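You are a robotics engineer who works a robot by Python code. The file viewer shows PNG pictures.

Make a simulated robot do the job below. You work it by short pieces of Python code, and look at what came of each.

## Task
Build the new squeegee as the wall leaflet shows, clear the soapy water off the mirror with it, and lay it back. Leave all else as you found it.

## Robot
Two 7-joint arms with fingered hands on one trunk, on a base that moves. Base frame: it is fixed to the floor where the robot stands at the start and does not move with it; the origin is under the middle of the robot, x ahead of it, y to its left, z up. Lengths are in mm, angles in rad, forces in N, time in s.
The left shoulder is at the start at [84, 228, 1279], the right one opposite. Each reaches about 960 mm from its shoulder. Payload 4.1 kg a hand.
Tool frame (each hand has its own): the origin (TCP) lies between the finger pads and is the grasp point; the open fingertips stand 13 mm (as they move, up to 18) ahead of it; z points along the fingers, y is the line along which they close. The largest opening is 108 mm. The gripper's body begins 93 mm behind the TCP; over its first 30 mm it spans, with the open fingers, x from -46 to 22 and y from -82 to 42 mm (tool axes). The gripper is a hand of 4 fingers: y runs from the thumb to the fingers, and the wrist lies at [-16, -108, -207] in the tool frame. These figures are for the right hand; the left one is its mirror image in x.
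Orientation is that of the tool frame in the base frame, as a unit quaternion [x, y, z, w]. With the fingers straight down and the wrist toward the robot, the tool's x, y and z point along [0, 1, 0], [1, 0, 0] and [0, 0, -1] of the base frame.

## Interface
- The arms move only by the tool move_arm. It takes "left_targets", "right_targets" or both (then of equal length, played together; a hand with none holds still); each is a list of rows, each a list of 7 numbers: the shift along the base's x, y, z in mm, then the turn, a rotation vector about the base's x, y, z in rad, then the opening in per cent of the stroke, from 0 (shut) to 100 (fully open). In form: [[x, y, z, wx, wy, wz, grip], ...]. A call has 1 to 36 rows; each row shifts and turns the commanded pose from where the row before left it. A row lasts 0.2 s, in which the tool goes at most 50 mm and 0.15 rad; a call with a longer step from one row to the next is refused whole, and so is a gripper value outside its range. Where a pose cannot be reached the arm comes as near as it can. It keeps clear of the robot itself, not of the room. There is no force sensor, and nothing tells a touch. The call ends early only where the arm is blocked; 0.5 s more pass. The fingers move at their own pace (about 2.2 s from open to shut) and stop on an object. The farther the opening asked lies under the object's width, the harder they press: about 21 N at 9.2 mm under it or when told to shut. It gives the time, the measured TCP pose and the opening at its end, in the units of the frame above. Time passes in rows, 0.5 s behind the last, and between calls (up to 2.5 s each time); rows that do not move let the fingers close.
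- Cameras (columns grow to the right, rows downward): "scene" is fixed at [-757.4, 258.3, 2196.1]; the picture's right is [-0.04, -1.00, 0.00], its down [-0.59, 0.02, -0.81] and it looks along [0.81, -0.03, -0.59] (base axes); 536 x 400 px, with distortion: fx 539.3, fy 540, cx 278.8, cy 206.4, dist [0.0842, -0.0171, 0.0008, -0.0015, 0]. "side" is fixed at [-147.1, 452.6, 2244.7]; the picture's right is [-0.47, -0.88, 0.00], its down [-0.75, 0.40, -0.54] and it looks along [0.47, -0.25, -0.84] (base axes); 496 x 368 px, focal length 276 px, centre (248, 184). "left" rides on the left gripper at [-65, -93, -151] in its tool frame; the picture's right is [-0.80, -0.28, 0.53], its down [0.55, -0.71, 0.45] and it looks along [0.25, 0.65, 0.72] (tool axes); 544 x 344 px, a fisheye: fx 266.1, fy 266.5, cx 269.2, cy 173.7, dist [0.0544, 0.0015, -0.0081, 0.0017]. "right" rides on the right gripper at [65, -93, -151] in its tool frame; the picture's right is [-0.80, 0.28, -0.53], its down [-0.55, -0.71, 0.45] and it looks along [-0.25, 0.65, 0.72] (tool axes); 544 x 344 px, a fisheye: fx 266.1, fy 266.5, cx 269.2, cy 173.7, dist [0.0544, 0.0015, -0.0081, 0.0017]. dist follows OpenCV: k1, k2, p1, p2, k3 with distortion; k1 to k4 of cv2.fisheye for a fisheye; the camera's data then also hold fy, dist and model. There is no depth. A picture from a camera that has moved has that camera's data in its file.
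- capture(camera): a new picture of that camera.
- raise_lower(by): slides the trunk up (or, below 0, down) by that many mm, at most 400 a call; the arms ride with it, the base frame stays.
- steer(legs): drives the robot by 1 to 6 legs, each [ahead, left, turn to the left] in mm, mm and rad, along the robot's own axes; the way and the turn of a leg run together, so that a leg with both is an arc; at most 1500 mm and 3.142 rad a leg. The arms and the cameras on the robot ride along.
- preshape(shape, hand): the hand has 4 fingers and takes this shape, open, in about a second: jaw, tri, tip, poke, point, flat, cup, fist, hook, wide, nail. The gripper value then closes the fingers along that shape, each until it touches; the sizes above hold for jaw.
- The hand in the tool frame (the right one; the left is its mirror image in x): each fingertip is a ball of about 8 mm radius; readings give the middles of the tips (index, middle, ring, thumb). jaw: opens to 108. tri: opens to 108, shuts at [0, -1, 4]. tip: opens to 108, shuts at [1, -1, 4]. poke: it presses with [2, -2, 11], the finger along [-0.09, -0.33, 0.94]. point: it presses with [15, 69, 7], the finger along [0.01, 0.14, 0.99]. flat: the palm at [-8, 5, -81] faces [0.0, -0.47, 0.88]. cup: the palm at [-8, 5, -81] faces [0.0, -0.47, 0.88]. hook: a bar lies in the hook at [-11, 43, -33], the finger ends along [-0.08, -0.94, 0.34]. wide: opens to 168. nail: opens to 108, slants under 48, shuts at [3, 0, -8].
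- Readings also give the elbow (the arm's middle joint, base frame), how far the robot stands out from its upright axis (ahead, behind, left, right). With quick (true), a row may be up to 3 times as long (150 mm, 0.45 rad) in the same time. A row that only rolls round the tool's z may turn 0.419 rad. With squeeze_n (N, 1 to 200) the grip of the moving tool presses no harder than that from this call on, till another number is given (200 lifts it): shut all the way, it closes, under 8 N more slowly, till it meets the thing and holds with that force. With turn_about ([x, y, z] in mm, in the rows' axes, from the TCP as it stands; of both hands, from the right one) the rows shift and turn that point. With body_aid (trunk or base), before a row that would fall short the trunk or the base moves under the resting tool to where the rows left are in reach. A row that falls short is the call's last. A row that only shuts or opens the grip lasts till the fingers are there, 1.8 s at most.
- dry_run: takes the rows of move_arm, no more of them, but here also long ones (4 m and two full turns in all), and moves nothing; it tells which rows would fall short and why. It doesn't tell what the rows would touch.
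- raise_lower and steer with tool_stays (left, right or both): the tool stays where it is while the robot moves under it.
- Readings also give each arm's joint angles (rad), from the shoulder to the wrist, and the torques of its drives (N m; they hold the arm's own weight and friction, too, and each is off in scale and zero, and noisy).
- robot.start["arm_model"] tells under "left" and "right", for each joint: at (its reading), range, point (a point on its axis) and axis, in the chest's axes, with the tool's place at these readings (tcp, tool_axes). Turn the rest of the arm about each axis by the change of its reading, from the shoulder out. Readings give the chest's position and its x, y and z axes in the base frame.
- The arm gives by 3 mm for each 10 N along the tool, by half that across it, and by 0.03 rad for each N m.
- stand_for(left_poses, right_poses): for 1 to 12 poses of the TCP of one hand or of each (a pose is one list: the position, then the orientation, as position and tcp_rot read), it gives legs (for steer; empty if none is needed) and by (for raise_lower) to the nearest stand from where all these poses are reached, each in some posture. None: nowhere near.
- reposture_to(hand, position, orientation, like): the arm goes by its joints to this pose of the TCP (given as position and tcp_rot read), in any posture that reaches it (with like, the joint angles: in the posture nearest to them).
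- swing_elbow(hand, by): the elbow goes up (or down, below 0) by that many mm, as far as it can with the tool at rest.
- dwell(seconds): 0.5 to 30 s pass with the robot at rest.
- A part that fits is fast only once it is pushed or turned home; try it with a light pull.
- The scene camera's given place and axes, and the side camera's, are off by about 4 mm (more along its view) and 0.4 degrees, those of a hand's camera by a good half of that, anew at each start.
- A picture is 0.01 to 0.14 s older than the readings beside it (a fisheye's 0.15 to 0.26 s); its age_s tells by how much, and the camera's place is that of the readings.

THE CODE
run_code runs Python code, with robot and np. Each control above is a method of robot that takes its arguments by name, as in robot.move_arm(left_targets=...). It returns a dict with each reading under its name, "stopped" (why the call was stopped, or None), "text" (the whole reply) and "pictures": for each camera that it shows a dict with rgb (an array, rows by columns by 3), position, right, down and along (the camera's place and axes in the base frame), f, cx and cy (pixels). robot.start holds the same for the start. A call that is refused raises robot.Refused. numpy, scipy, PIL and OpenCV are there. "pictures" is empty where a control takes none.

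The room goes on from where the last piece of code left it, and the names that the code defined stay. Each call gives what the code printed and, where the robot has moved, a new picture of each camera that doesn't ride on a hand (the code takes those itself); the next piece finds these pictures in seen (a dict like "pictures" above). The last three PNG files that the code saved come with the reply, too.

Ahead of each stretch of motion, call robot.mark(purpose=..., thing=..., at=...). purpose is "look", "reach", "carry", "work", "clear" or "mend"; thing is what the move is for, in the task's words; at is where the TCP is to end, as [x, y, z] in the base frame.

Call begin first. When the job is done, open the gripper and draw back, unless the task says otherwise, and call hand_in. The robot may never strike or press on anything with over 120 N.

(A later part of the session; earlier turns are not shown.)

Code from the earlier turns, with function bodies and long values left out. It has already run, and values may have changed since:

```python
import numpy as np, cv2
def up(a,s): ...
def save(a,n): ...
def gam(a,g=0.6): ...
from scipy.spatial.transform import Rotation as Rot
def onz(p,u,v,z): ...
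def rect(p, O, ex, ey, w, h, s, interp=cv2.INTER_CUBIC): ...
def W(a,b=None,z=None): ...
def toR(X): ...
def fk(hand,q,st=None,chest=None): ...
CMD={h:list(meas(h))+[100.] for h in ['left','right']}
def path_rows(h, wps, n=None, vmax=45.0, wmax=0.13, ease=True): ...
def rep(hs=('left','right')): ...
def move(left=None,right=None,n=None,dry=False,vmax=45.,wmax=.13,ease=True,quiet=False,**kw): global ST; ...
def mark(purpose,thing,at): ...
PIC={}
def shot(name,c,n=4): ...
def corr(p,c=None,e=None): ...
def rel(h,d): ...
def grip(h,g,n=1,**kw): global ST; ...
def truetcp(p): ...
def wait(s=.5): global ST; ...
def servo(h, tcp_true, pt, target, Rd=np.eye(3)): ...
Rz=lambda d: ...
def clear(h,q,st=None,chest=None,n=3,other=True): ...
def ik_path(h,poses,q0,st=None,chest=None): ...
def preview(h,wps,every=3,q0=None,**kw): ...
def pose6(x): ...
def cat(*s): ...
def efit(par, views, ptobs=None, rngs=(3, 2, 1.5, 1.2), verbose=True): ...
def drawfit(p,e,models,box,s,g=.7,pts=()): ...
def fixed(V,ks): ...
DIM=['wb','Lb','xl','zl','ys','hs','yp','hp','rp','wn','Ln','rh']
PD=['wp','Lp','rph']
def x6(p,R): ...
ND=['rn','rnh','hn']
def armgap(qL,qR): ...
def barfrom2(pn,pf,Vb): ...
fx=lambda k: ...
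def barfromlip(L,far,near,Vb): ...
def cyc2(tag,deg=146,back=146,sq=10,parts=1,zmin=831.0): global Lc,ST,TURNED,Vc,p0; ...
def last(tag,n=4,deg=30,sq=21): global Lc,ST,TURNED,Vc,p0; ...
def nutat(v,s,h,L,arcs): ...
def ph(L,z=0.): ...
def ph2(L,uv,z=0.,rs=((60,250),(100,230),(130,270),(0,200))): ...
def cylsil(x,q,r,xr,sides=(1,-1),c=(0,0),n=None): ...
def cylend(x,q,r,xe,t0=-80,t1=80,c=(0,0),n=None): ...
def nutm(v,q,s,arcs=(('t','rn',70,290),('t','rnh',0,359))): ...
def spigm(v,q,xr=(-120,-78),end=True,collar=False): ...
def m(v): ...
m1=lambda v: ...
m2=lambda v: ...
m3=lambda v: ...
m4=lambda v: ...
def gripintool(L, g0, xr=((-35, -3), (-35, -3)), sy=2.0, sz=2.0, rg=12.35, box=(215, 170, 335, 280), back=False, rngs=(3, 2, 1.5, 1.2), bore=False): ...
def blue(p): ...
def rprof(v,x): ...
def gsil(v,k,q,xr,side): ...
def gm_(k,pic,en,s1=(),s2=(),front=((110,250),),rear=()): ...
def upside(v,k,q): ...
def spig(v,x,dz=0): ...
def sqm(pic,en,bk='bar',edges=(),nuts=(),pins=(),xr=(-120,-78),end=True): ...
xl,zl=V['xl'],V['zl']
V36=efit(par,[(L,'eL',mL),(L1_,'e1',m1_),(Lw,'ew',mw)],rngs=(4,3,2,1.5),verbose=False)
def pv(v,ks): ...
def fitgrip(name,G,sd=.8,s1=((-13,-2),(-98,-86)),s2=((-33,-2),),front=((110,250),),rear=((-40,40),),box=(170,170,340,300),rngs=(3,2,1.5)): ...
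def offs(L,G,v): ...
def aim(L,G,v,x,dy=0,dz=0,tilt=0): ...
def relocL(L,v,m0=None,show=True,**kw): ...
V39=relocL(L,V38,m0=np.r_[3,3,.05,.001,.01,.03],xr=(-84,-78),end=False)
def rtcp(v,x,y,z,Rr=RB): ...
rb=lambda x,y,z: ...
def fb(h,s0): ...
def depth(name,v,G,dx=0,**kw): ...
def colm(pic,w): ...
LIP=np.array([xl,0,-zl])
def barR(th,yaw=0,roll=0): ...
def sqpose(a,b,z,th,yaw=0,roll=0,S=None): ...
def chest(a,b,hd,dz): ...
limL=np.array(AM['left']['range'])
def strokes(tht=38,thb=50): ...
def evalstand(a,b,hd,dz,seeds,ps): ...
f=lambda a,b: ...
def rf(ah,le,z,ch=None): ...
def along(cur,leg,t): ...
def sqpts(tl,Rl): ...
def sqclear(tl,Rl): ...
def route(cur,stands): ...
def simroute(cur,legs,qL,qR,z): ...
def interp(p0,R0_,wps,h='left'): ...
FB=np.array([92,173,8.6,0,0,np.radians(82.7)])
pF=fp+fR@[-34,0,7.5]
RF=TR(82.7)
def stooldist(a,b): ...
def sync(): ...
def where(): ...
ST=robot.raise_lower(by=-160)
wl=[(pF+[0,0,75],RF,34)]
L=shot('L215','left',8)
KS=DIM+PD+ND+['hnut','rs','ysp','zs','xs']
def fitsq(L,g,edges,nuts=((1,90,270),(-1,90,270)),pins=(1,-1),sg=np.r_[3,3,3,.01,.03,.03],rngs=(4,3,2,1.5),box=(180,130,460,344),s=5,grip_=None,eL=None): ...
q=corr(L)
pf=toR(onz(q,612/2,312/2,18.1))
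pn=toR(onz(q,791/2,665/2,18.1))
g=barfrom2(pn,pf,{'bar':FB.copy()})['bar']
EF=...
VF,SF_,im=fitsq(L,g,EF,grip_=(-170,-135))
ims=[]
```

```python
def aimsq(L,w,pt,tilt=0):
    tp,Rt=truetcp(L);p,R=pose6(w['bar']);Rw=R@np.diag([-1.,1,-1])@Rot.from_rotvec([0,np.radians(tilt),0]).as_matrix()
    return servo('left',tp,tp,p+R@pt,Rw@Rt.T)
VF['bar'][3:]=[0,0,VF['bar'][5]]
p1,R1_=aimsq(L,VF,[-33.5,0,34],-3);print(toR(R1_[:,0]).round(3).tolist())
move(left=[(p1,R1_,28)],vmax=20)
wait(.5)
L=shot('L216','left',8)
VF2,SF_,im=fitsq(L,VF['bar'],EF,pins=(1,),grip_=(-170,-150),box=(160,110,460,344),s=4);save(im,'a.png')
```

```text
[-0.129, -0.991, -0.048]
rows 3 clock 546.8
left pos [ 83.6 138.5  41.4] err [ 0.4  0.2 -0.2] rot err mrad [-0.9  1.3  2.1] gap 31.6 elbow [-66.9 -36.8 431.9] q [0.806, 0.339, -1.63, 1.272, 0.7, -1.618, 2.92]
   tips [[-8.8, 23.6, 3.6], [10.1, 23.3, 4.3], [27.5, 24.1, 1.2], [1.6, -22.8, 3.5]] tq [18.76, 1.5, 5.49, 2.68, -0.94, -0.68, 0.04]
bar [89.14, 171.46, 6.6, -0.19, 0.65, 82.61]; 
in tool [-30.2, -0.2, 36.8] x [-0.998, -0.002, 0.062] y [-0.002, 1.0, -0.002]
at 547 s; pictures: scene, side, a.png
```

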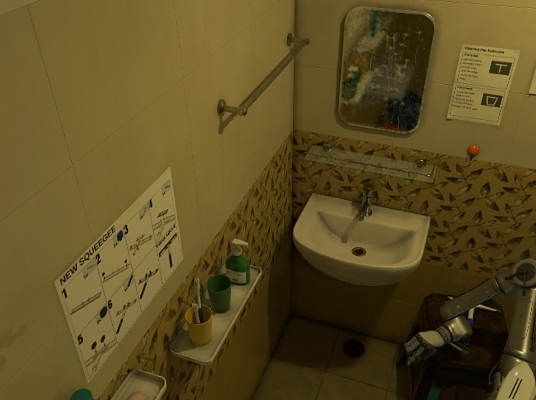

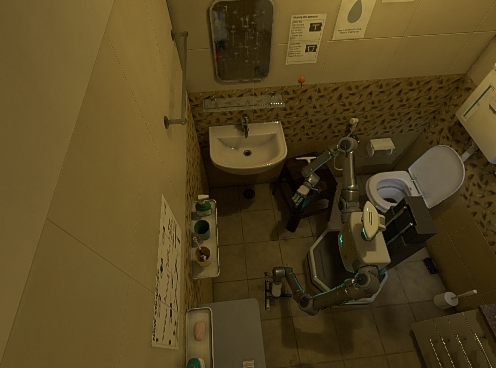

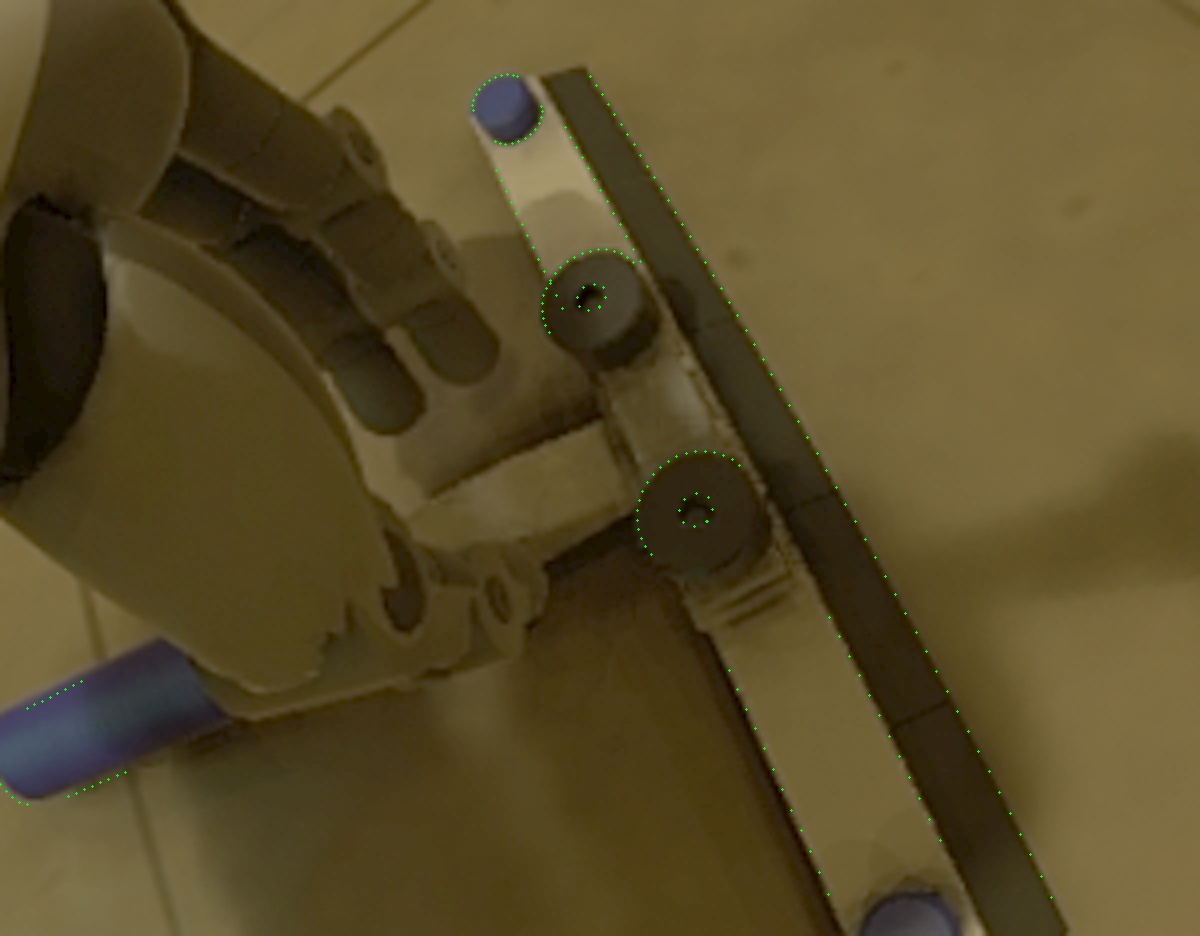

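```python
VF2['bar'][3:]=[0,0,VF2['bar'][5]]
p1,R1_=aimsq(L,VF2,[-33.5,0,8.3],-3)
move(left=[(p1,R1_,28)],n=4)
wait(.5)
L=shot('L217','left',8)
VF3,SF_,im=fitsq(L,VF2['bar'],EF[:2]+[((-10.05,-45,0),(-10.05,-70,0)),EF[3],((10.05,-45,0),(10.05,-70,0))],pins=(1,),grip_=(-170,-150),box=(130,100,460,344),s=4);save(im,'a.png')
print([ (SF_[1].T@(np.array(t)-SF_[0])).round(1).tolist() for t in ST['left_fingertips']])
```

```text
rows 4 clock 548.4
left pos [ 83.3 136.6  14.4] err [ 0.2 -0.3 -0.3] rot err mrad [ 0.8 10.1  6.4] gap 31.7 elbow [-54.5 -61.6 402.1] q [0.719, 0.276, -1.543, 1.141, 0.583, -1.595, 2.841]
   tips [[-8.8, 23.6, 3.6], [10.1, 23.3, 4.3], [27.5, 24.1, 1.2], [0.3, -23.5, 2.6]] tq [17.05, 0.87, 4.46, 3.03, -0.88, -0.57, 0.09]
bar [88.79, 171.08, 7.12, 0.12, -0.03, 82.68]; 
in tool [-33.8, -0.3, 8.5] x [-0.999, -0.001, 0.05] y [-0.001, 1.0, 0.002]
[[-25.3, 23.9, 3.7], [-44.1, 23.6, 2.1], [-61.7, 24.3, 4.3], [-34.4, -23.2, 4.2]]
at 549 s; pictures: scene, side, a.png
```

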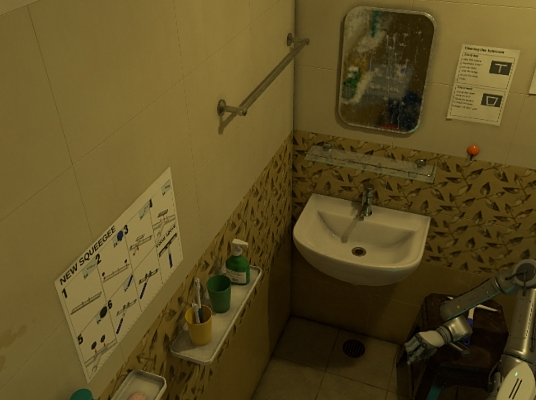

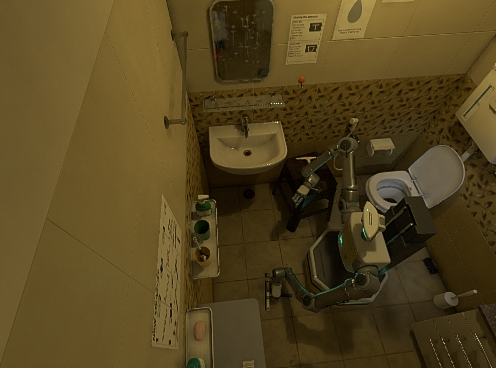

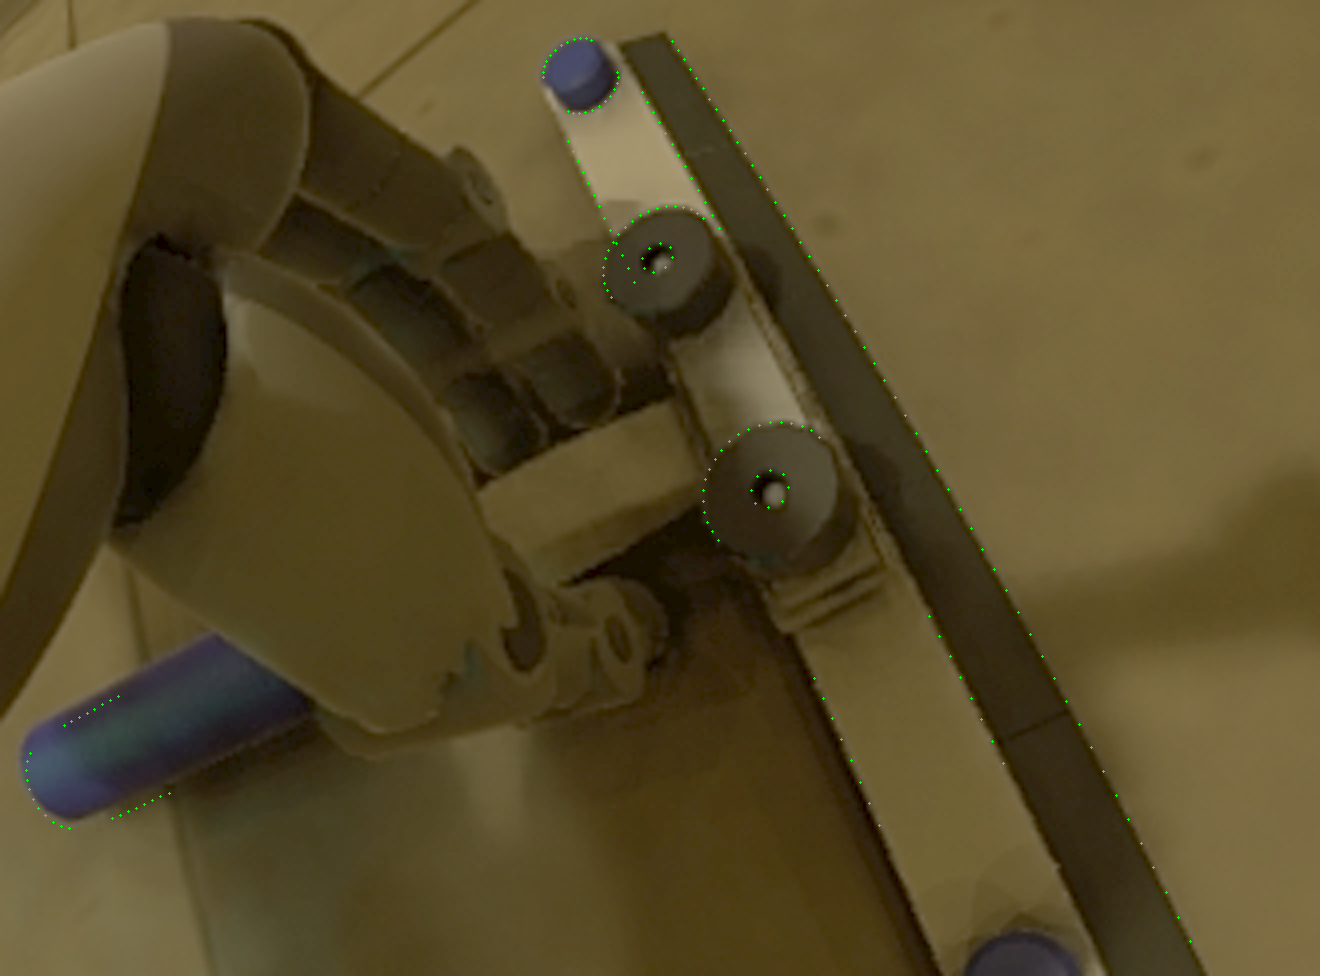

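```python
move(left=[(rel('left',(0,0,1.4)),None,22)],n=1,quiet=True)
grip('left',0,1,squeeze_n=200)
wait(.5)
L=shot('L218','left',8)
EF2=[((xl,-65,-zl),(xl,105,-zl)),((-10.05,55,0),(-10.05,88,0)),((-10.05,-45,0),(-10.05,-80,0)),((10.05,45,0),(10.05,88,0)),((10.05,-45,0),(10.05,-75,0))]
def inhand(name,S0,edges=None,show='a.png',**kw):
    L=PIC[name];tp,Rt=truetcp(L);g=x6(tp+Rt@S0[0],Rt@S0[1])
    w,S,im=fitsq(L,g,edges or EF2,pins=(1,),box=(130,100,460,344),s=4,**kw)
    if show: save(im,show)
    print('tips on neck',[(S[1].T@(np.array(t)-S[0])).round(1).tolist() for t in L['tips']],'lip',(S[0]+S[1]@LIP).round(1).tolist());return S
SQ1=inhand('L218',(SF_[0]+[0,0,1],SF_[1]),sg=np.r_[2,2,2,.02,.02,.02])
```

```text
left pos [ 84.2 136.1  15.5] err [ 1.1 -0.8 -0.6] rot err mrad [5.2 9.3 3.6] gap 20.6 elbow [-58.9 -60.5 398.2] q [0.719, 0.279, -1.543, 1.147, 0.581, -1.597, 2.843]
   tips [[-8.2, 15.2, 3.0], [10.4, 16.3, 3.9], [27.9, 16.8, -0.6], [-0.1, -12.6, 1.8]] tq [17.54, 1.29, 4.94, 2.9, -0.96, -0.58, 0.09]
bar [85.54, 173.22, 7.99, 0.06, -0.13, 84.28]; 
in tool [-34.4, 2.9, 9.0] x [-0.998, 0.028, 0.05] y [0.028, 1.0, 0.002]
tips on neck [[-26.1, 13.0, 4.8], [-43.0, 13.9, 2.8], [-62.3, 15.6, 6.6], [-35.0, -14.5, 5.5]] lip [-56.1, 3.5, 16.9]
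at 551 s; pictures: scene, side, a.png
```

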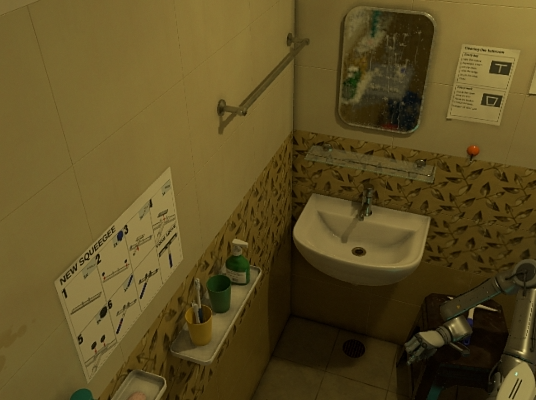

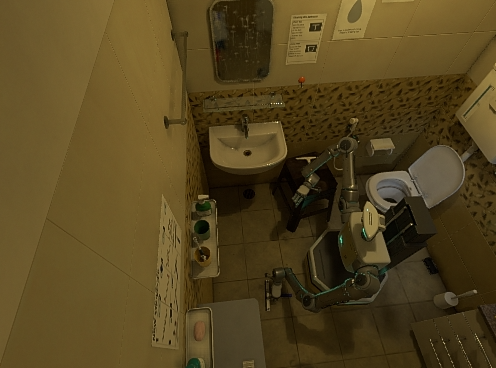

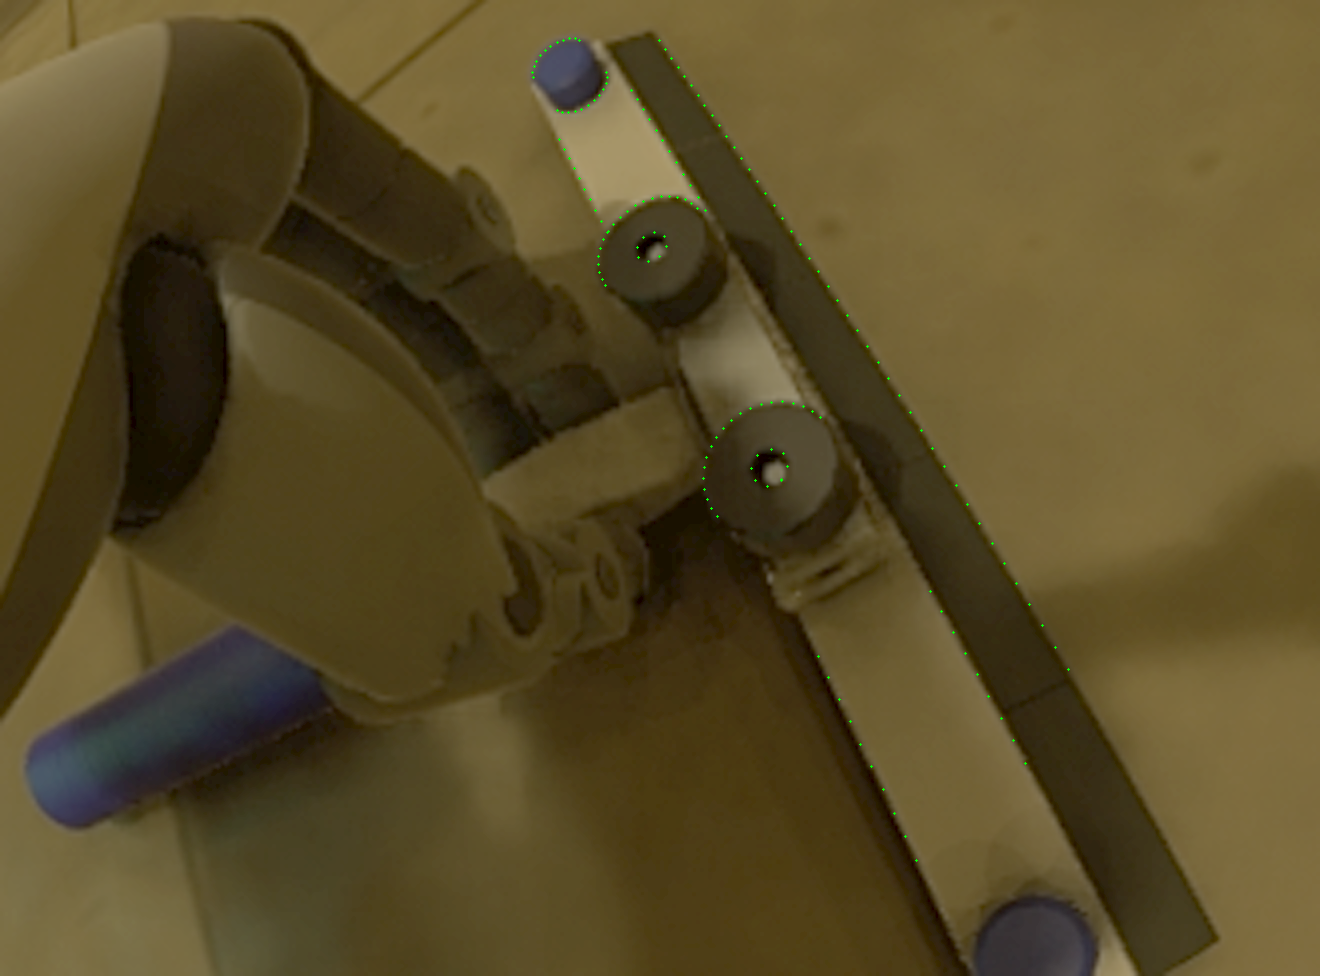

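```python
move(left=[(rel('left',(0,0,35)),None,0)],n=5)
wait(.5)
L=shot('L219','left',6);SQ2=inhand('L219',SQ1,sg=np.r_[2,2,2,.05,.05,.05],rngs=(6,4,3,2,1.5))
```

```text
rows 5 clock 552.4
left pos [ 83.9 136.7  50.3] err [ 0.8 -0.2 -0.8] rot err mrad [1.2 7.3 4.6] gap 18.0 elbow [-81.1 -56.  412.3] q [0.73, 0.344, -1.494, 1.304, 0.578, -1.703, 2.852]
   tips [[-9.7, 16.6, 4.1], [10.3, 17.0, 4.1], [27.9, 16.8, -0.6], [-1.3, -11.7, 1.6]] tq [18.76, 1.33, 5.69, 2.93, -1.07, -0.74, 0.06]
bar [83.37, 171.76, 42.06, -0.78, 0.44, 84.22]; 
in tool [-34.1, 3.8, 10.7] x [-0.998, 0.027, 0.064] y [0.027, 1.0, 0.005]
tips on neck [[-26.4, 12.8, 5.1], [-44.4, 14.4, 3.8], [-62.2, 14.6, 7.4], [-33.7, -14.7, 6.9]] lip [-55.7, 4.3, 18.8]
at 553 s; pictures: scene, side, a.png
```

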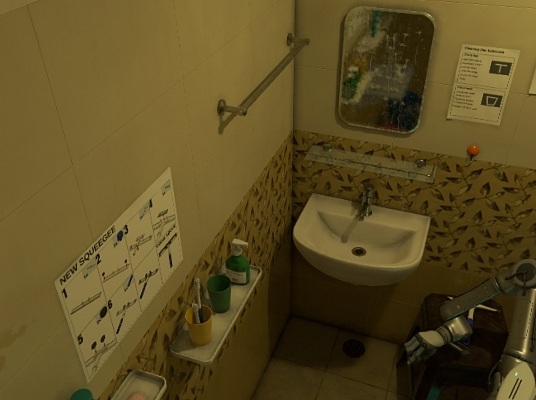

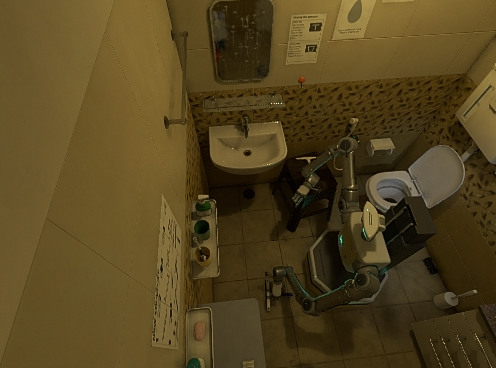

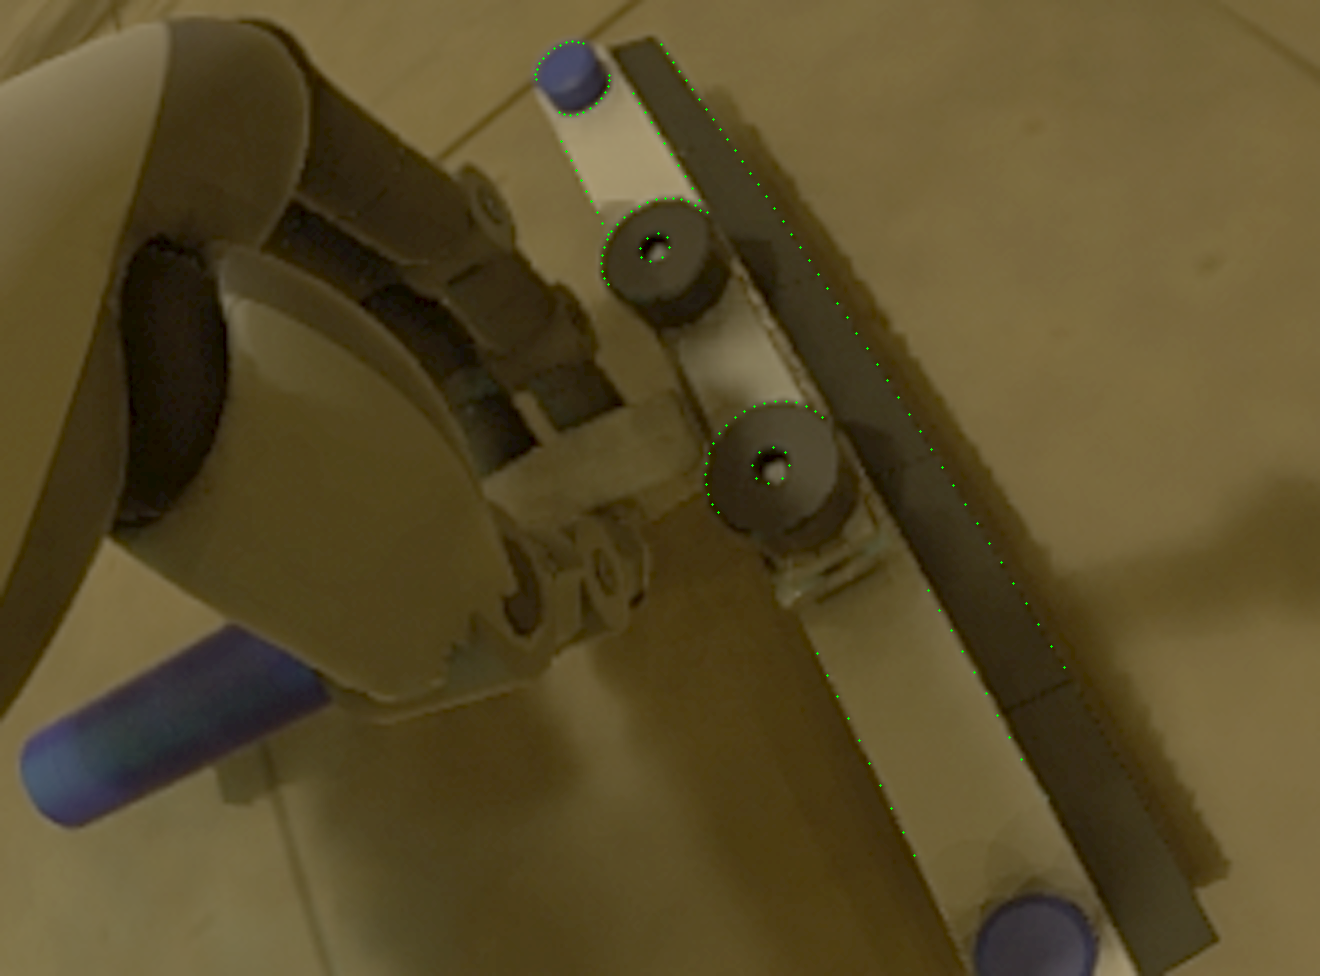

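```python
mark('carry','the new squeegee to the mirror',W(900,290,1450))
ST=robot.raise_lower(by=400);print(ST['stopped'],ST['clock']);sync();where()
L=shot('L220','left',4);SQ3=inhand('L220',SQ2,sg=np.r_[2,2,2,.05,.05,.05],rngs=(4,3,2,1.5));print(ST['left_finger_gap'])
```

```text
None 558.6
stand [ 208. -413.] 86.1 chest z 1079.8 [-590.0, 350.0]
bar [84.36, 173.48, 442.35, -0.4, -0.71, 85.57]; 
in tool [-34.2, 3.7, 9.3] x [-0.998, 0.051, 0.047] y [0.052, 0.999, 0.012]
tips on neck [[-27.0, 13.3, 3.5], [-44.0, 15.5, 3.3], [-60.6, 14.1, 6.3], [-35.0, -14.8, 5.0]] lip [-55.9, 4.7, 17.1]
18.3
at 559 s; pictures: scene, side, a.png
```

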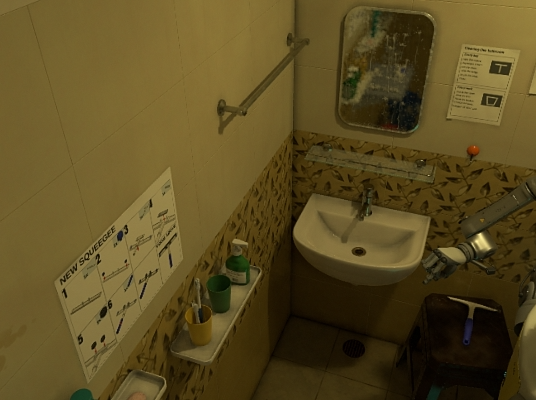

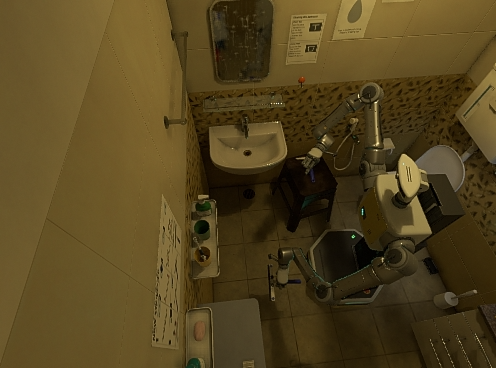

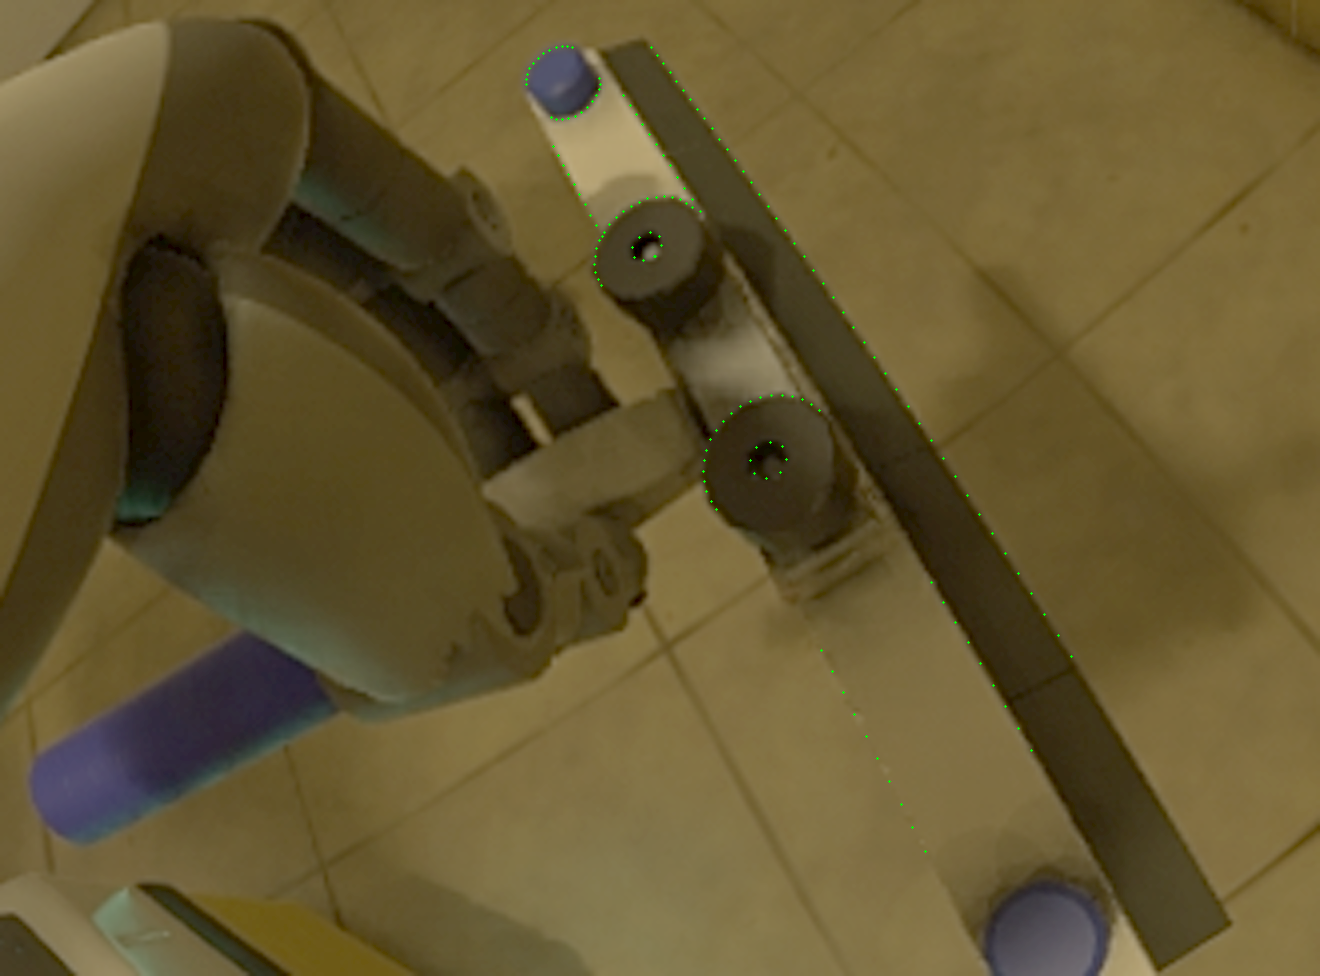

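```python
ST=robot.raise_lower(by=335);print(ST['stopped'],ST['clock']);sync();where()
L=shot('L221','left',4);SQ=inhand('L221',SQ3,sg=np.r_[2,2,2,.05,.05,.05],rngs=(4,3,2,1.5));print(ST['left_finger_gap'])
cur=ST['robot x, y, heading'];qRc=np.array(ST['right_joint angles'])
Rc=Rz(-20)@CMD['left'][1]@Rot.from_rotvec([0,np.radians(-25),0]).as_matrix()
wl=[(rf(600,150,1150),Rc,0)];print(toR(Rc@[-1,0,0]))
oL=preview('left',wl,every=3);qLc=oL[-1][0];print(armgap(qLc,qRc))
for STAND in [(220,-215,32),(235,-170,30),(250,-200,30)]:
    legs=route(cur,[STAND]);print(STAND,legs,round(stooldist(*STAND[:2])));simroute(cur,legs,qLc,qRc,1414)
    ch=chest(*STAND,170);tl,Rl,_,_=fk('left',qLc,chest=ch)
    ps=interp(tl,Rl,[(*sqpose(1040,290,1590,42),0)]);ps+=interp(*ps[-1],[(*s,0) for s in strokes(42,52)])
    o=ik_path('left',ps,qLc,chest=ch)
    print('err',round(max(e for q,e in o),3),'margin',np.min([np.minimum(q-limL[:,0],limL[:,1]-q) for q,e in o],0).round(2).tolist(),min(clear('left',q,chest=ch,n=1)[0] for q,e in o))
```

```text
None 563.4
stand [ 208. -413.] 86.1 chest z 1414.2 [-925.0, 15.0]
bar [86.95, 171.91, 777.3, -0.7, -0.67, 85.03]; 
in tool [-34.5, 2.5, 8.4] x [-0.998, 0.04, 0.05] y [0.04, 0.999, 0.014]
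tips on neck [[-25.7, 14.3, 3.2], [-44.4, 16.3, 2.3], [-63.0, 15.5, 4.4], [-35.1, -14.0, 4.0]] lip [-56.2, 3.3, 16.3]
17.6
[0.4 0.8 0.5]
0 [0.73, 0.37, -1.48, 1.37, 0.56, -1.74, 2.85] err 0.001 [ -88.  -51. 1148.] [(199, 'palm', 'table'), (254, 'flange', 'table'), (260, 'cam', 'cupshelf')]
3 [0.81, 0.54, -1.42, 1.78, 0.5, -1.9, 2.87] err 0.000 [-142.  -29. 1192.] [(257, 'palm', 'table'), (293, 'cam', 'cupshelf'), (293, 'palm', 'cupshelf')]
6 [0.91, 0.67, -1.34, 2.07, 0.47, -2.0, 2.83] err 0.000 [-176.   -7. 1246.] [(307, 'palm', 'cups'), (315, 'palm', 'cupshelf'), (319, 'cam', 'cups')]
9 [1.04, 0.78, -1.31, 2.23, 0.52, -2.01, 2.82] err 0.001 [-195.   11. 1306.] [(300, 'palm', 'cups'), (347, 'flange', 'cups'), (354, 'cam', 'cups')]
[(386, 'wrist', 'palm'), (392, 'flange', 'palm')]
(220, -215, 32) [[182.70286823656915, 95.30776335181062, -0.9434483918085443]] 386
[ 208. -413.] [(301, 'palm', 'cups')] (177, 'sq', 'cups') [(275, 'elbow', 'fwall')]
[ 193. -364.] [(236, 'palm', 'cups')] (101, 'sq', 'cups') [(285, 'wrist', 'fwall')]
[ 190. -313.] [(201, 'palm', 'cups')] (67, 'sq', 'cups') [(273, 'wrist', 'fwall')]
[ 199. -262.] [(137, 'elbow', 'cups')] (135, 'sq', 'cups') [(283, 'wrist', 'fwall')]
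[ 220. -215.] [(100, 'elbow', 'cups')] (222, 'sq', 'lwall') [(314, 'wrist', 'fwall')]
err 0.2 margin [0.74, 0.25, 0.02, 0.0, 1.14, 0.01, 0.2] (77, 'palm', 'mirror')
(235, -170, 30) [[229.534595580934, 110.3206283393458, -0.978354976848431]] 364
[ 208. -413.] [(301, 'palm', 'cups')] (177, 'sq', 'cups') [(275, 'elbow', 'fwall')]
[ 192. -352.] [(224, 'palm', 'cups')] (89, 'sq', 'cups') [(285, 'wrist', 'fwall')]
[ 191. -288.] [(179, 'palm', 'cups')] (46, 'sq', 'cups') [(272, 'wrist', 'fwall')]
[ 206. -226.] [(104, 'elbow', 'cups')] (142, 'sq', 'cups') [(281, 'wrist', 'fwall')]
[ 235. -170.] [(67, 'elbow', 'cups')] (194, 'sq', 'lwall') [(310, 'wrist', 'fwall')]
err 0.2 margin [0.91, 0.0, 0.0, 0.0, 0.37, 0.0, 0.2] (58, 'palm', 'mirror')
(250, -200, 30) [[211.30985543552228, 80.53711385080155, -0.978354976848431]] 354
[ 208. -413.] [(301, 'palm', 'cups')] (177, 'sq', 'cups') [(275, 'elbow', 'fwall')]
[ 198. -358.] [(229, 'palm', 'cups')] (95, 'sq', 'cups') [(279, 'wrist', 'fwall')]
[ 202. -301.] [(192, 'palm', 'cups')] (59, 'sq', 'cups') [(261, 'wrist', 'fwall')]
[ 220. -248.] [(123, 'elbow', 'cups')] (164, 'sq', 'cups') [(267, 'wrist', 'fwall')]
[ 250. -200.] [(90, 'elbow', 'cups')] (224, 'sq', 'lwall') [(295, 'wrist', 'fwall')]
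err 0.016 margin [0.86, 0.49, 0.35, 0.3, 1.3, 0.01, 0.18] (73, 'palm', 'mirror')
at 563 s; pictures: scene, side, a.png
```

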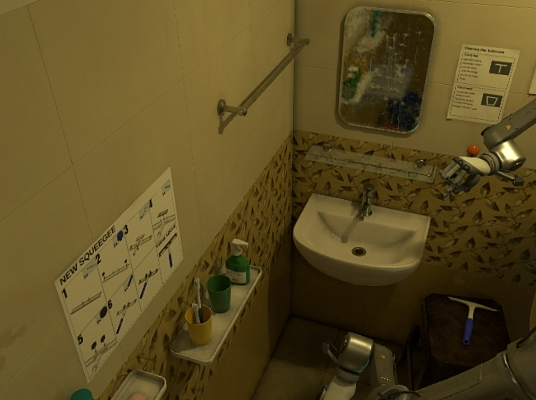

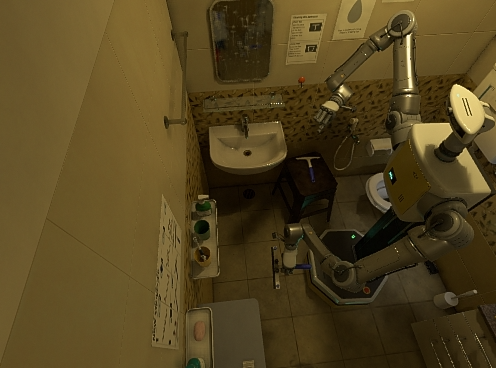

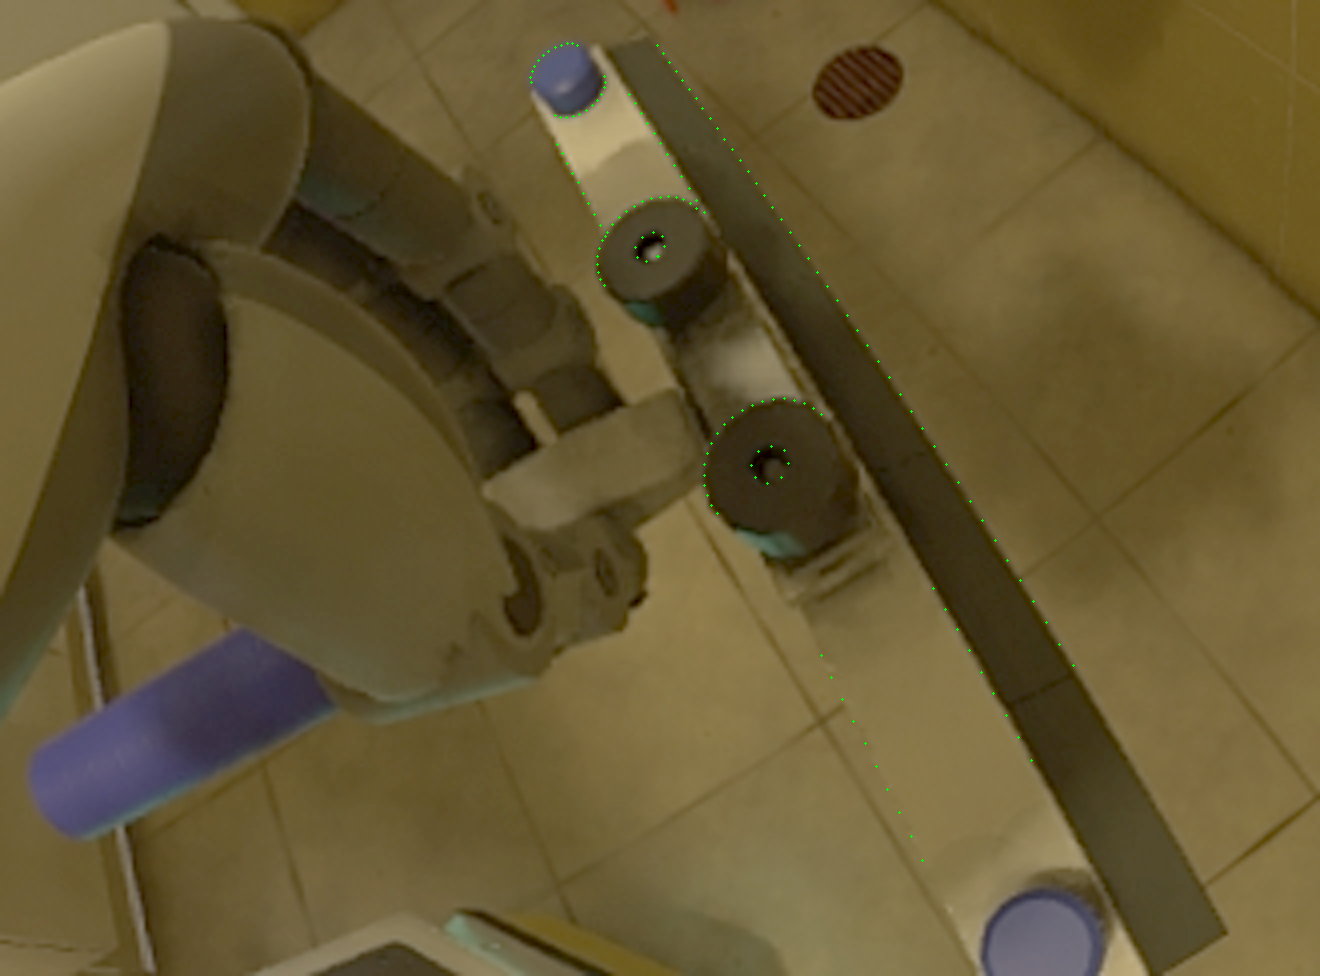

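```python
def trial(car,STAND,mid=None,th=(42,52),dz=170,verb=False):
    ah,le,z,yw,pt=car;Rc=Rz(yw-88)@CMD['left'][1]@Rot.from_rotvec([0,np.radians(-pt),0]).as_matrix()
    wl=[(rf(ah,le,z),Rc,0)];ps=interp(*CMD['left'][:2],wl);o=ik_path('left',ps,ST['left_joint angles']);qc=o[-1][0]
    mg=lambda o:np.min([np.minimum(q-limL[:,0],limL[:,1]-q) for q,e in o],0).round(2).tolist()
    print(car,STAND,'stool',round(stooldist(*STAND[:2])));print('  carry err',round(max(e for q,e in o),3),mg(o),min(min(clear('left',q,n=1)[0],sqclear(*p)) for (q,e),p in zip(o,ps)),armgap(qc,qRc)[0])
    c=cur;legs=route(cur,([mid] if mid else [])+[STAND]);cl=[]
    for leg in legs:
        for t in np.linspace(0,1,7):
            x,y,h=along(c,leg,t);ch=(np.array([x,y,1244+dz]),Rz(np.degrees(h)));tl,Rl,_,_=fk('left',qc,chest=ch);cl+=[clear('left',qc,chest=ch,n=1)[0],sqclear(tl,Rl)]
        c=(x,y,h)
    print('  drive',sorted(set(cl))[:3],'lip',toR(tl+Rl@(SQ[0]+SQ[1]@LIP)).round())
    ps=interp(tl,Rl,[(*sqpose(1040,290,1590,th[0]),0)]);n1=len(ps);ps+=interp(*ps[-1],[(*s,0) for s in strokes(*th)])
    o=ik_path('left',ps,qc,chest=ch)
    print('  work err',round(max(e for q,e in o),3),mg(o),sorted(set(c for q,e in o for c in clear('left',q,chest=ch,n=3) if c[2]!='mirror'))[:2],min(sqclear(*p) for p in ps[:n1]))
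    return wl,legs
for car,S_ in [((700,0,1250,30,35),(260,-110,25)),((700,50,1300,35,40),(270,-90,22)),((680,80,1300,40,40),(260,-130,28)),((720,100,1300,40,40),(290,-40,20))]: trial(car,S_)
```

```text
(700, 0, 1250, 30, 35) (260, -110, 25) stool 335
  carry err 0.001 [1.73, 0.76, 1.08, 0.52, 2.3, 0.24, 0.16] (76, 'sq', 'table') (364, 'wrist', 'palm')
  drive [(48, 'elbow', 'rail'), (73, 'elbow', 'rail'), (76, 'sq', 'mirror')] lip [ 940.  156. 1274.]
  work err 0.001 [1.07, 0.57, 1.18, 0.55, 2.16, 0.35, 0.37] [(24, 'elbow', 'rail'), (26, 'elbow', 'rail')] (40, 'sq', 'mirror')
(700, 50, 1300, 35, 40) (270, -90, 22) stool 326
  carry err 0.001 [1.75, 0.77, 1.09, 0.42, 2.3, 0.22, 0.16] (73, 'sq', 'table') (400, 'wrist', 'palm')
  drive [(16, 'elbow', 'rail'), (53, 'elbow', 'rail'), (74, 'sq', 'mirror')] lip [ 945.  192. 1329.]
  work err 0.0 [1.11, 0.65, 1.19, 0.46, 2.18, 0.26, 0.32] [(-8, 'elbow', 'rail'), (-2, 'elbow', 'rail')] (40, 'sq', 'mirror')
(680, 80, 1300, 40, 40) (260, -130, 28) stool 335
  carry err 0.001 [1.78, 0.77, 1.09, 0.34, 2.3, 0.19, 0.16] (72, 'sq', 'table') (411, 'wrist', 'palm')
  drive [(24, 'elbow', 'rail'), (90, 'elbow', 'lwall'), (105, 'sq', 'lwall')] lip [ 872.  242. 1328.]
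  work err 0.0 [1.04, 0.51, 1.17, 0.38, 2.13, 0.39, 0.41] [(7, 'elbow', 'rail'), (9, 'elbow', 'rail')] (40, 'sq', 'mirror')
(720, 100, 1300, 40, 40) (290, -40, 20) stool 314
  carry err 0.001 [1.77, 0.77, 1.09, 0.44, 2.3, 0.22, 0.16] (69, 'sq', 'table') (434, 'wrist', 'palm')
  drive [(-3, 'elbow', 'lwall'), (17, 'elbow', 'lwall'), (37, 'sq', 'lwall')] lip [ 979.  276. 1329.]
  work err 0.0 [1.11, 0.66, 1.17, 0.47, 2.17, 0.13, 0.23] [(-49, 'elbow', 'rail'), (-36, 'elbow', 'rail')] (39, 'sq', 'mirror')
at 563 s; pictures: none, as the robot has not moved
```

```python
for car,S_ in [((700,60,1270,35,40),(235,-200,18)),((700,60,1270,35,40),(240,-220,22)),((700,100,1270,35,40),(235,-240,15)),((700,60,1270,35,40),(245,-190,24))]: trial(car,S_,th=(40,50))
```

```text
(700, 60, 1270, 35, 40) (235, -200, 18) stool 369
  carry err 0.001 [1.79, 0.77, 1.08, 0.43, 2.3, 0.24, 0.16] (72, 'sq', 'table') (413, 'wrist', 'palm')
  drive [(88, 'sq', 'mirror'), (108, 'elbow', 'rail'), (116, 'elbow', 'rail')] lip [ 925.   43. 1298.]
  work err 0.001 [1.19, 0.83, 1.24, 0.46, 2.18, 0.49, 0.4] [(88, 'elbow', 'rail'), (90, 'elbow', 'rail')] (40, 'sq', 'mirror')
(700, 60, 1270, 35, 40) (240, -220, 22) stool 368
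  carry err 0.001 [1.79, 0.77, 1.08, 0.43, 2.3, 0.24, 0.16] (72, 'sq', 'table') (413, 'wrist', 'palm')
  drive [(108, 'sq', 'mirror'), (111, 'elbow', 'rail'), (119, 'sq', 'cups')] lip [ 912.   71. 1298.]
  work err 0.001 [1.15, 0.74, 1.23, 0.46, 2.14, 0.54, 0.45] [(98, 'elbow', 'rail'), (99, 'palm', 'fwall')] (40, 'sq', 'mirror')
(700, 100, 1270, 35, 40) (235, -240, 15) stool 376
  carry err 0.001 [1.82, 0.77, 1.09, 0.4, 2.3, 0.25, 0.16] (69, 'sq', 'table') (450, 'wrist', 'palm')
  drive [(82, 'sq', 'mirror'), (117, 'sq', 'cups'), (128, 'sq', 'cups')] lip [ 927.    6. 1298.]
  work err 0.001 [1.23, 0.96, 1.27, 0.43, 2.17, 0.54, 0.42] [(99, 'palm', 'fwall'), (100, 'palm', 'fwall')] (40, 'sq', 'mirror')
(700, 60, 1270, 35, 40) (245, -190, 24) stool 358
  carry err 0.001 [1.79, 0.77, 1.08, 0.43, 2.3, 0.24, 0.16] (72, 'sq', 'table') (413, 'wrist', 'palm')
  drive [(79, 'elbow', 'rail'), (117, 'sq', 'cups'), (117, 'sq', 'mirror')] lip [ 906.  124. 1298.]
  work err 0.001 [1.12, 0.67, 1.2, 0.46, 2.15, 0.51, 0.42] [(69, 'elbow', 'rail'), (71, 'elbow', 'rail')] (40, 'sq', 'mirror')
at 563 s; pictures: none, as the robot has not moved
```

```python
STAND=(235,-215,20)
wl,legs=trial((700,60,1270,35,40),STAND,th=(40,50))
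move(left=wl,vmax=38,wmax=.1)
L=shot('L222','left',2);print(ST['left_finger_gap'])
if ST['left_finger_gap']>14:
    chs=chest(*STAND,170);print(clear('left',ST['left_joint angles'],chest=chs))
    ST=robot.steer(legs=route(ST['robot x, y, heading'],[STAND]));print(ST['stopped']);sync();where();rep(['left','right'])
    wait(.5)
    L=shot('L223','left',8);R=shot('R223','right',8)
    SQ=inhand('L223',SQ,sg=np.r_[2,2,2,.05,.05,.05]);save(up(gam(L['rgb'],.7),2),'b.png');save(up(gam(R['rgb'],.7),2),'c.png')
```

```text
(700, 60, 1270, 35, 40) (235, -215, 20) stool 372
  carry err 0.001 [1.79, 0.77, 1.08, 0.43, 2.3, 0.24, 0.16] (72, 'sq', 'table') (413, 'wrist', 'palm')
  drive [(100, 'sq', 'mirror'), (113, 'elbow', 'rail'), (119, 'sq', 'cups')] lip [ 916.   52. 1298.]
  work err 0.001 [1.17, 0.78, 1.24, 0.46, 2.16, 0.53, 0.43] [(97, 'elbow', 'rail'), (98, 'elbow', 'rail')] (40, 'sq', 'mirror')
rows 16 clock 567.8
left pos [ 193.7  288.7 1270.9] err [-0.8 -1.2  0.9] rot err mrad [-2.4  4.4 -4.7] gap 17.5 elbow [-209.6   16.9 1368.7] q [1.175, 0.871, -1.196, 2.082, 0.466, -1.326, 2.393]
   tips [[-8.5, 15.8, 4.1], [10.3, 17.0, 4.1], [28.9, 14.7, 1.3], [-0.3, -12.8, 2.5]] tq [22.14, 6.19, 10.45, 0.59, -1.65, 0.38, 0.05]
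17.5
[(111, 'elbow', 'rail'), (144, 'upper', 'rail'), (152, 'elbow', 'cups')]
None
stand [ 229. -216.] 20.2 chest z 1416.8 [-925.0, 15.0]
left pos [ 869.4   81.6 1269.5] err [0. 0. 0.] rot err mrad [0. 0. 0.] gap 17.3 elbow [ 454.5  338.  1371. ] q [1.175, 0.871, -1.196, 2.082, 0.466, -1.326, 2.393]
   tips [[-8.5, 15.8, 4.1], [10.3, 17.0, 4.1], [28.9, 14.7, 1.3], [-0.3, -12.8, 2.5]] tq [21.89, 7.31, 10.43, 1.27, -1.69, 0.28, 0.13]
right pos [ 705.8 -367.  1314.8] err [0. 0. 0.] rot err mrad [0. 0. 0.] gap 0.1 elbow [ 493.4 -710.5 1641.7] q [0.166, 2.241, -0.834, 2.267, -2.056, -0.944, -2.679]
   tips [[3.3, -0.5, 2.9], [-9.9, -3.7, -50.5], [-27.1, -7.9, -59.1], [5.7, -4.5, -43.6]] tq [5.81, 15.4, 4.65, -0.65, 1.01, -1.25, 0.02]
bar [898.03, 65.11, 1286.63, -14.21, -37.92, -32.48]; 
in tool [-34.6, 4.0, 10.2] x [-0.998, 0.047, 0.048] y [0.048, 0.999, 0.013]
tips on neck [[-25.8, 12.9, 5.0], [-44.5, 15.0, 4.1], [-63.3, 13.6, 6.0], [-35.4, -15.3, 5.8]] lip [-56.3, 5.0, 18.0]
at 572 s; pictures: scene, side, a.png, b.png, c.png
```

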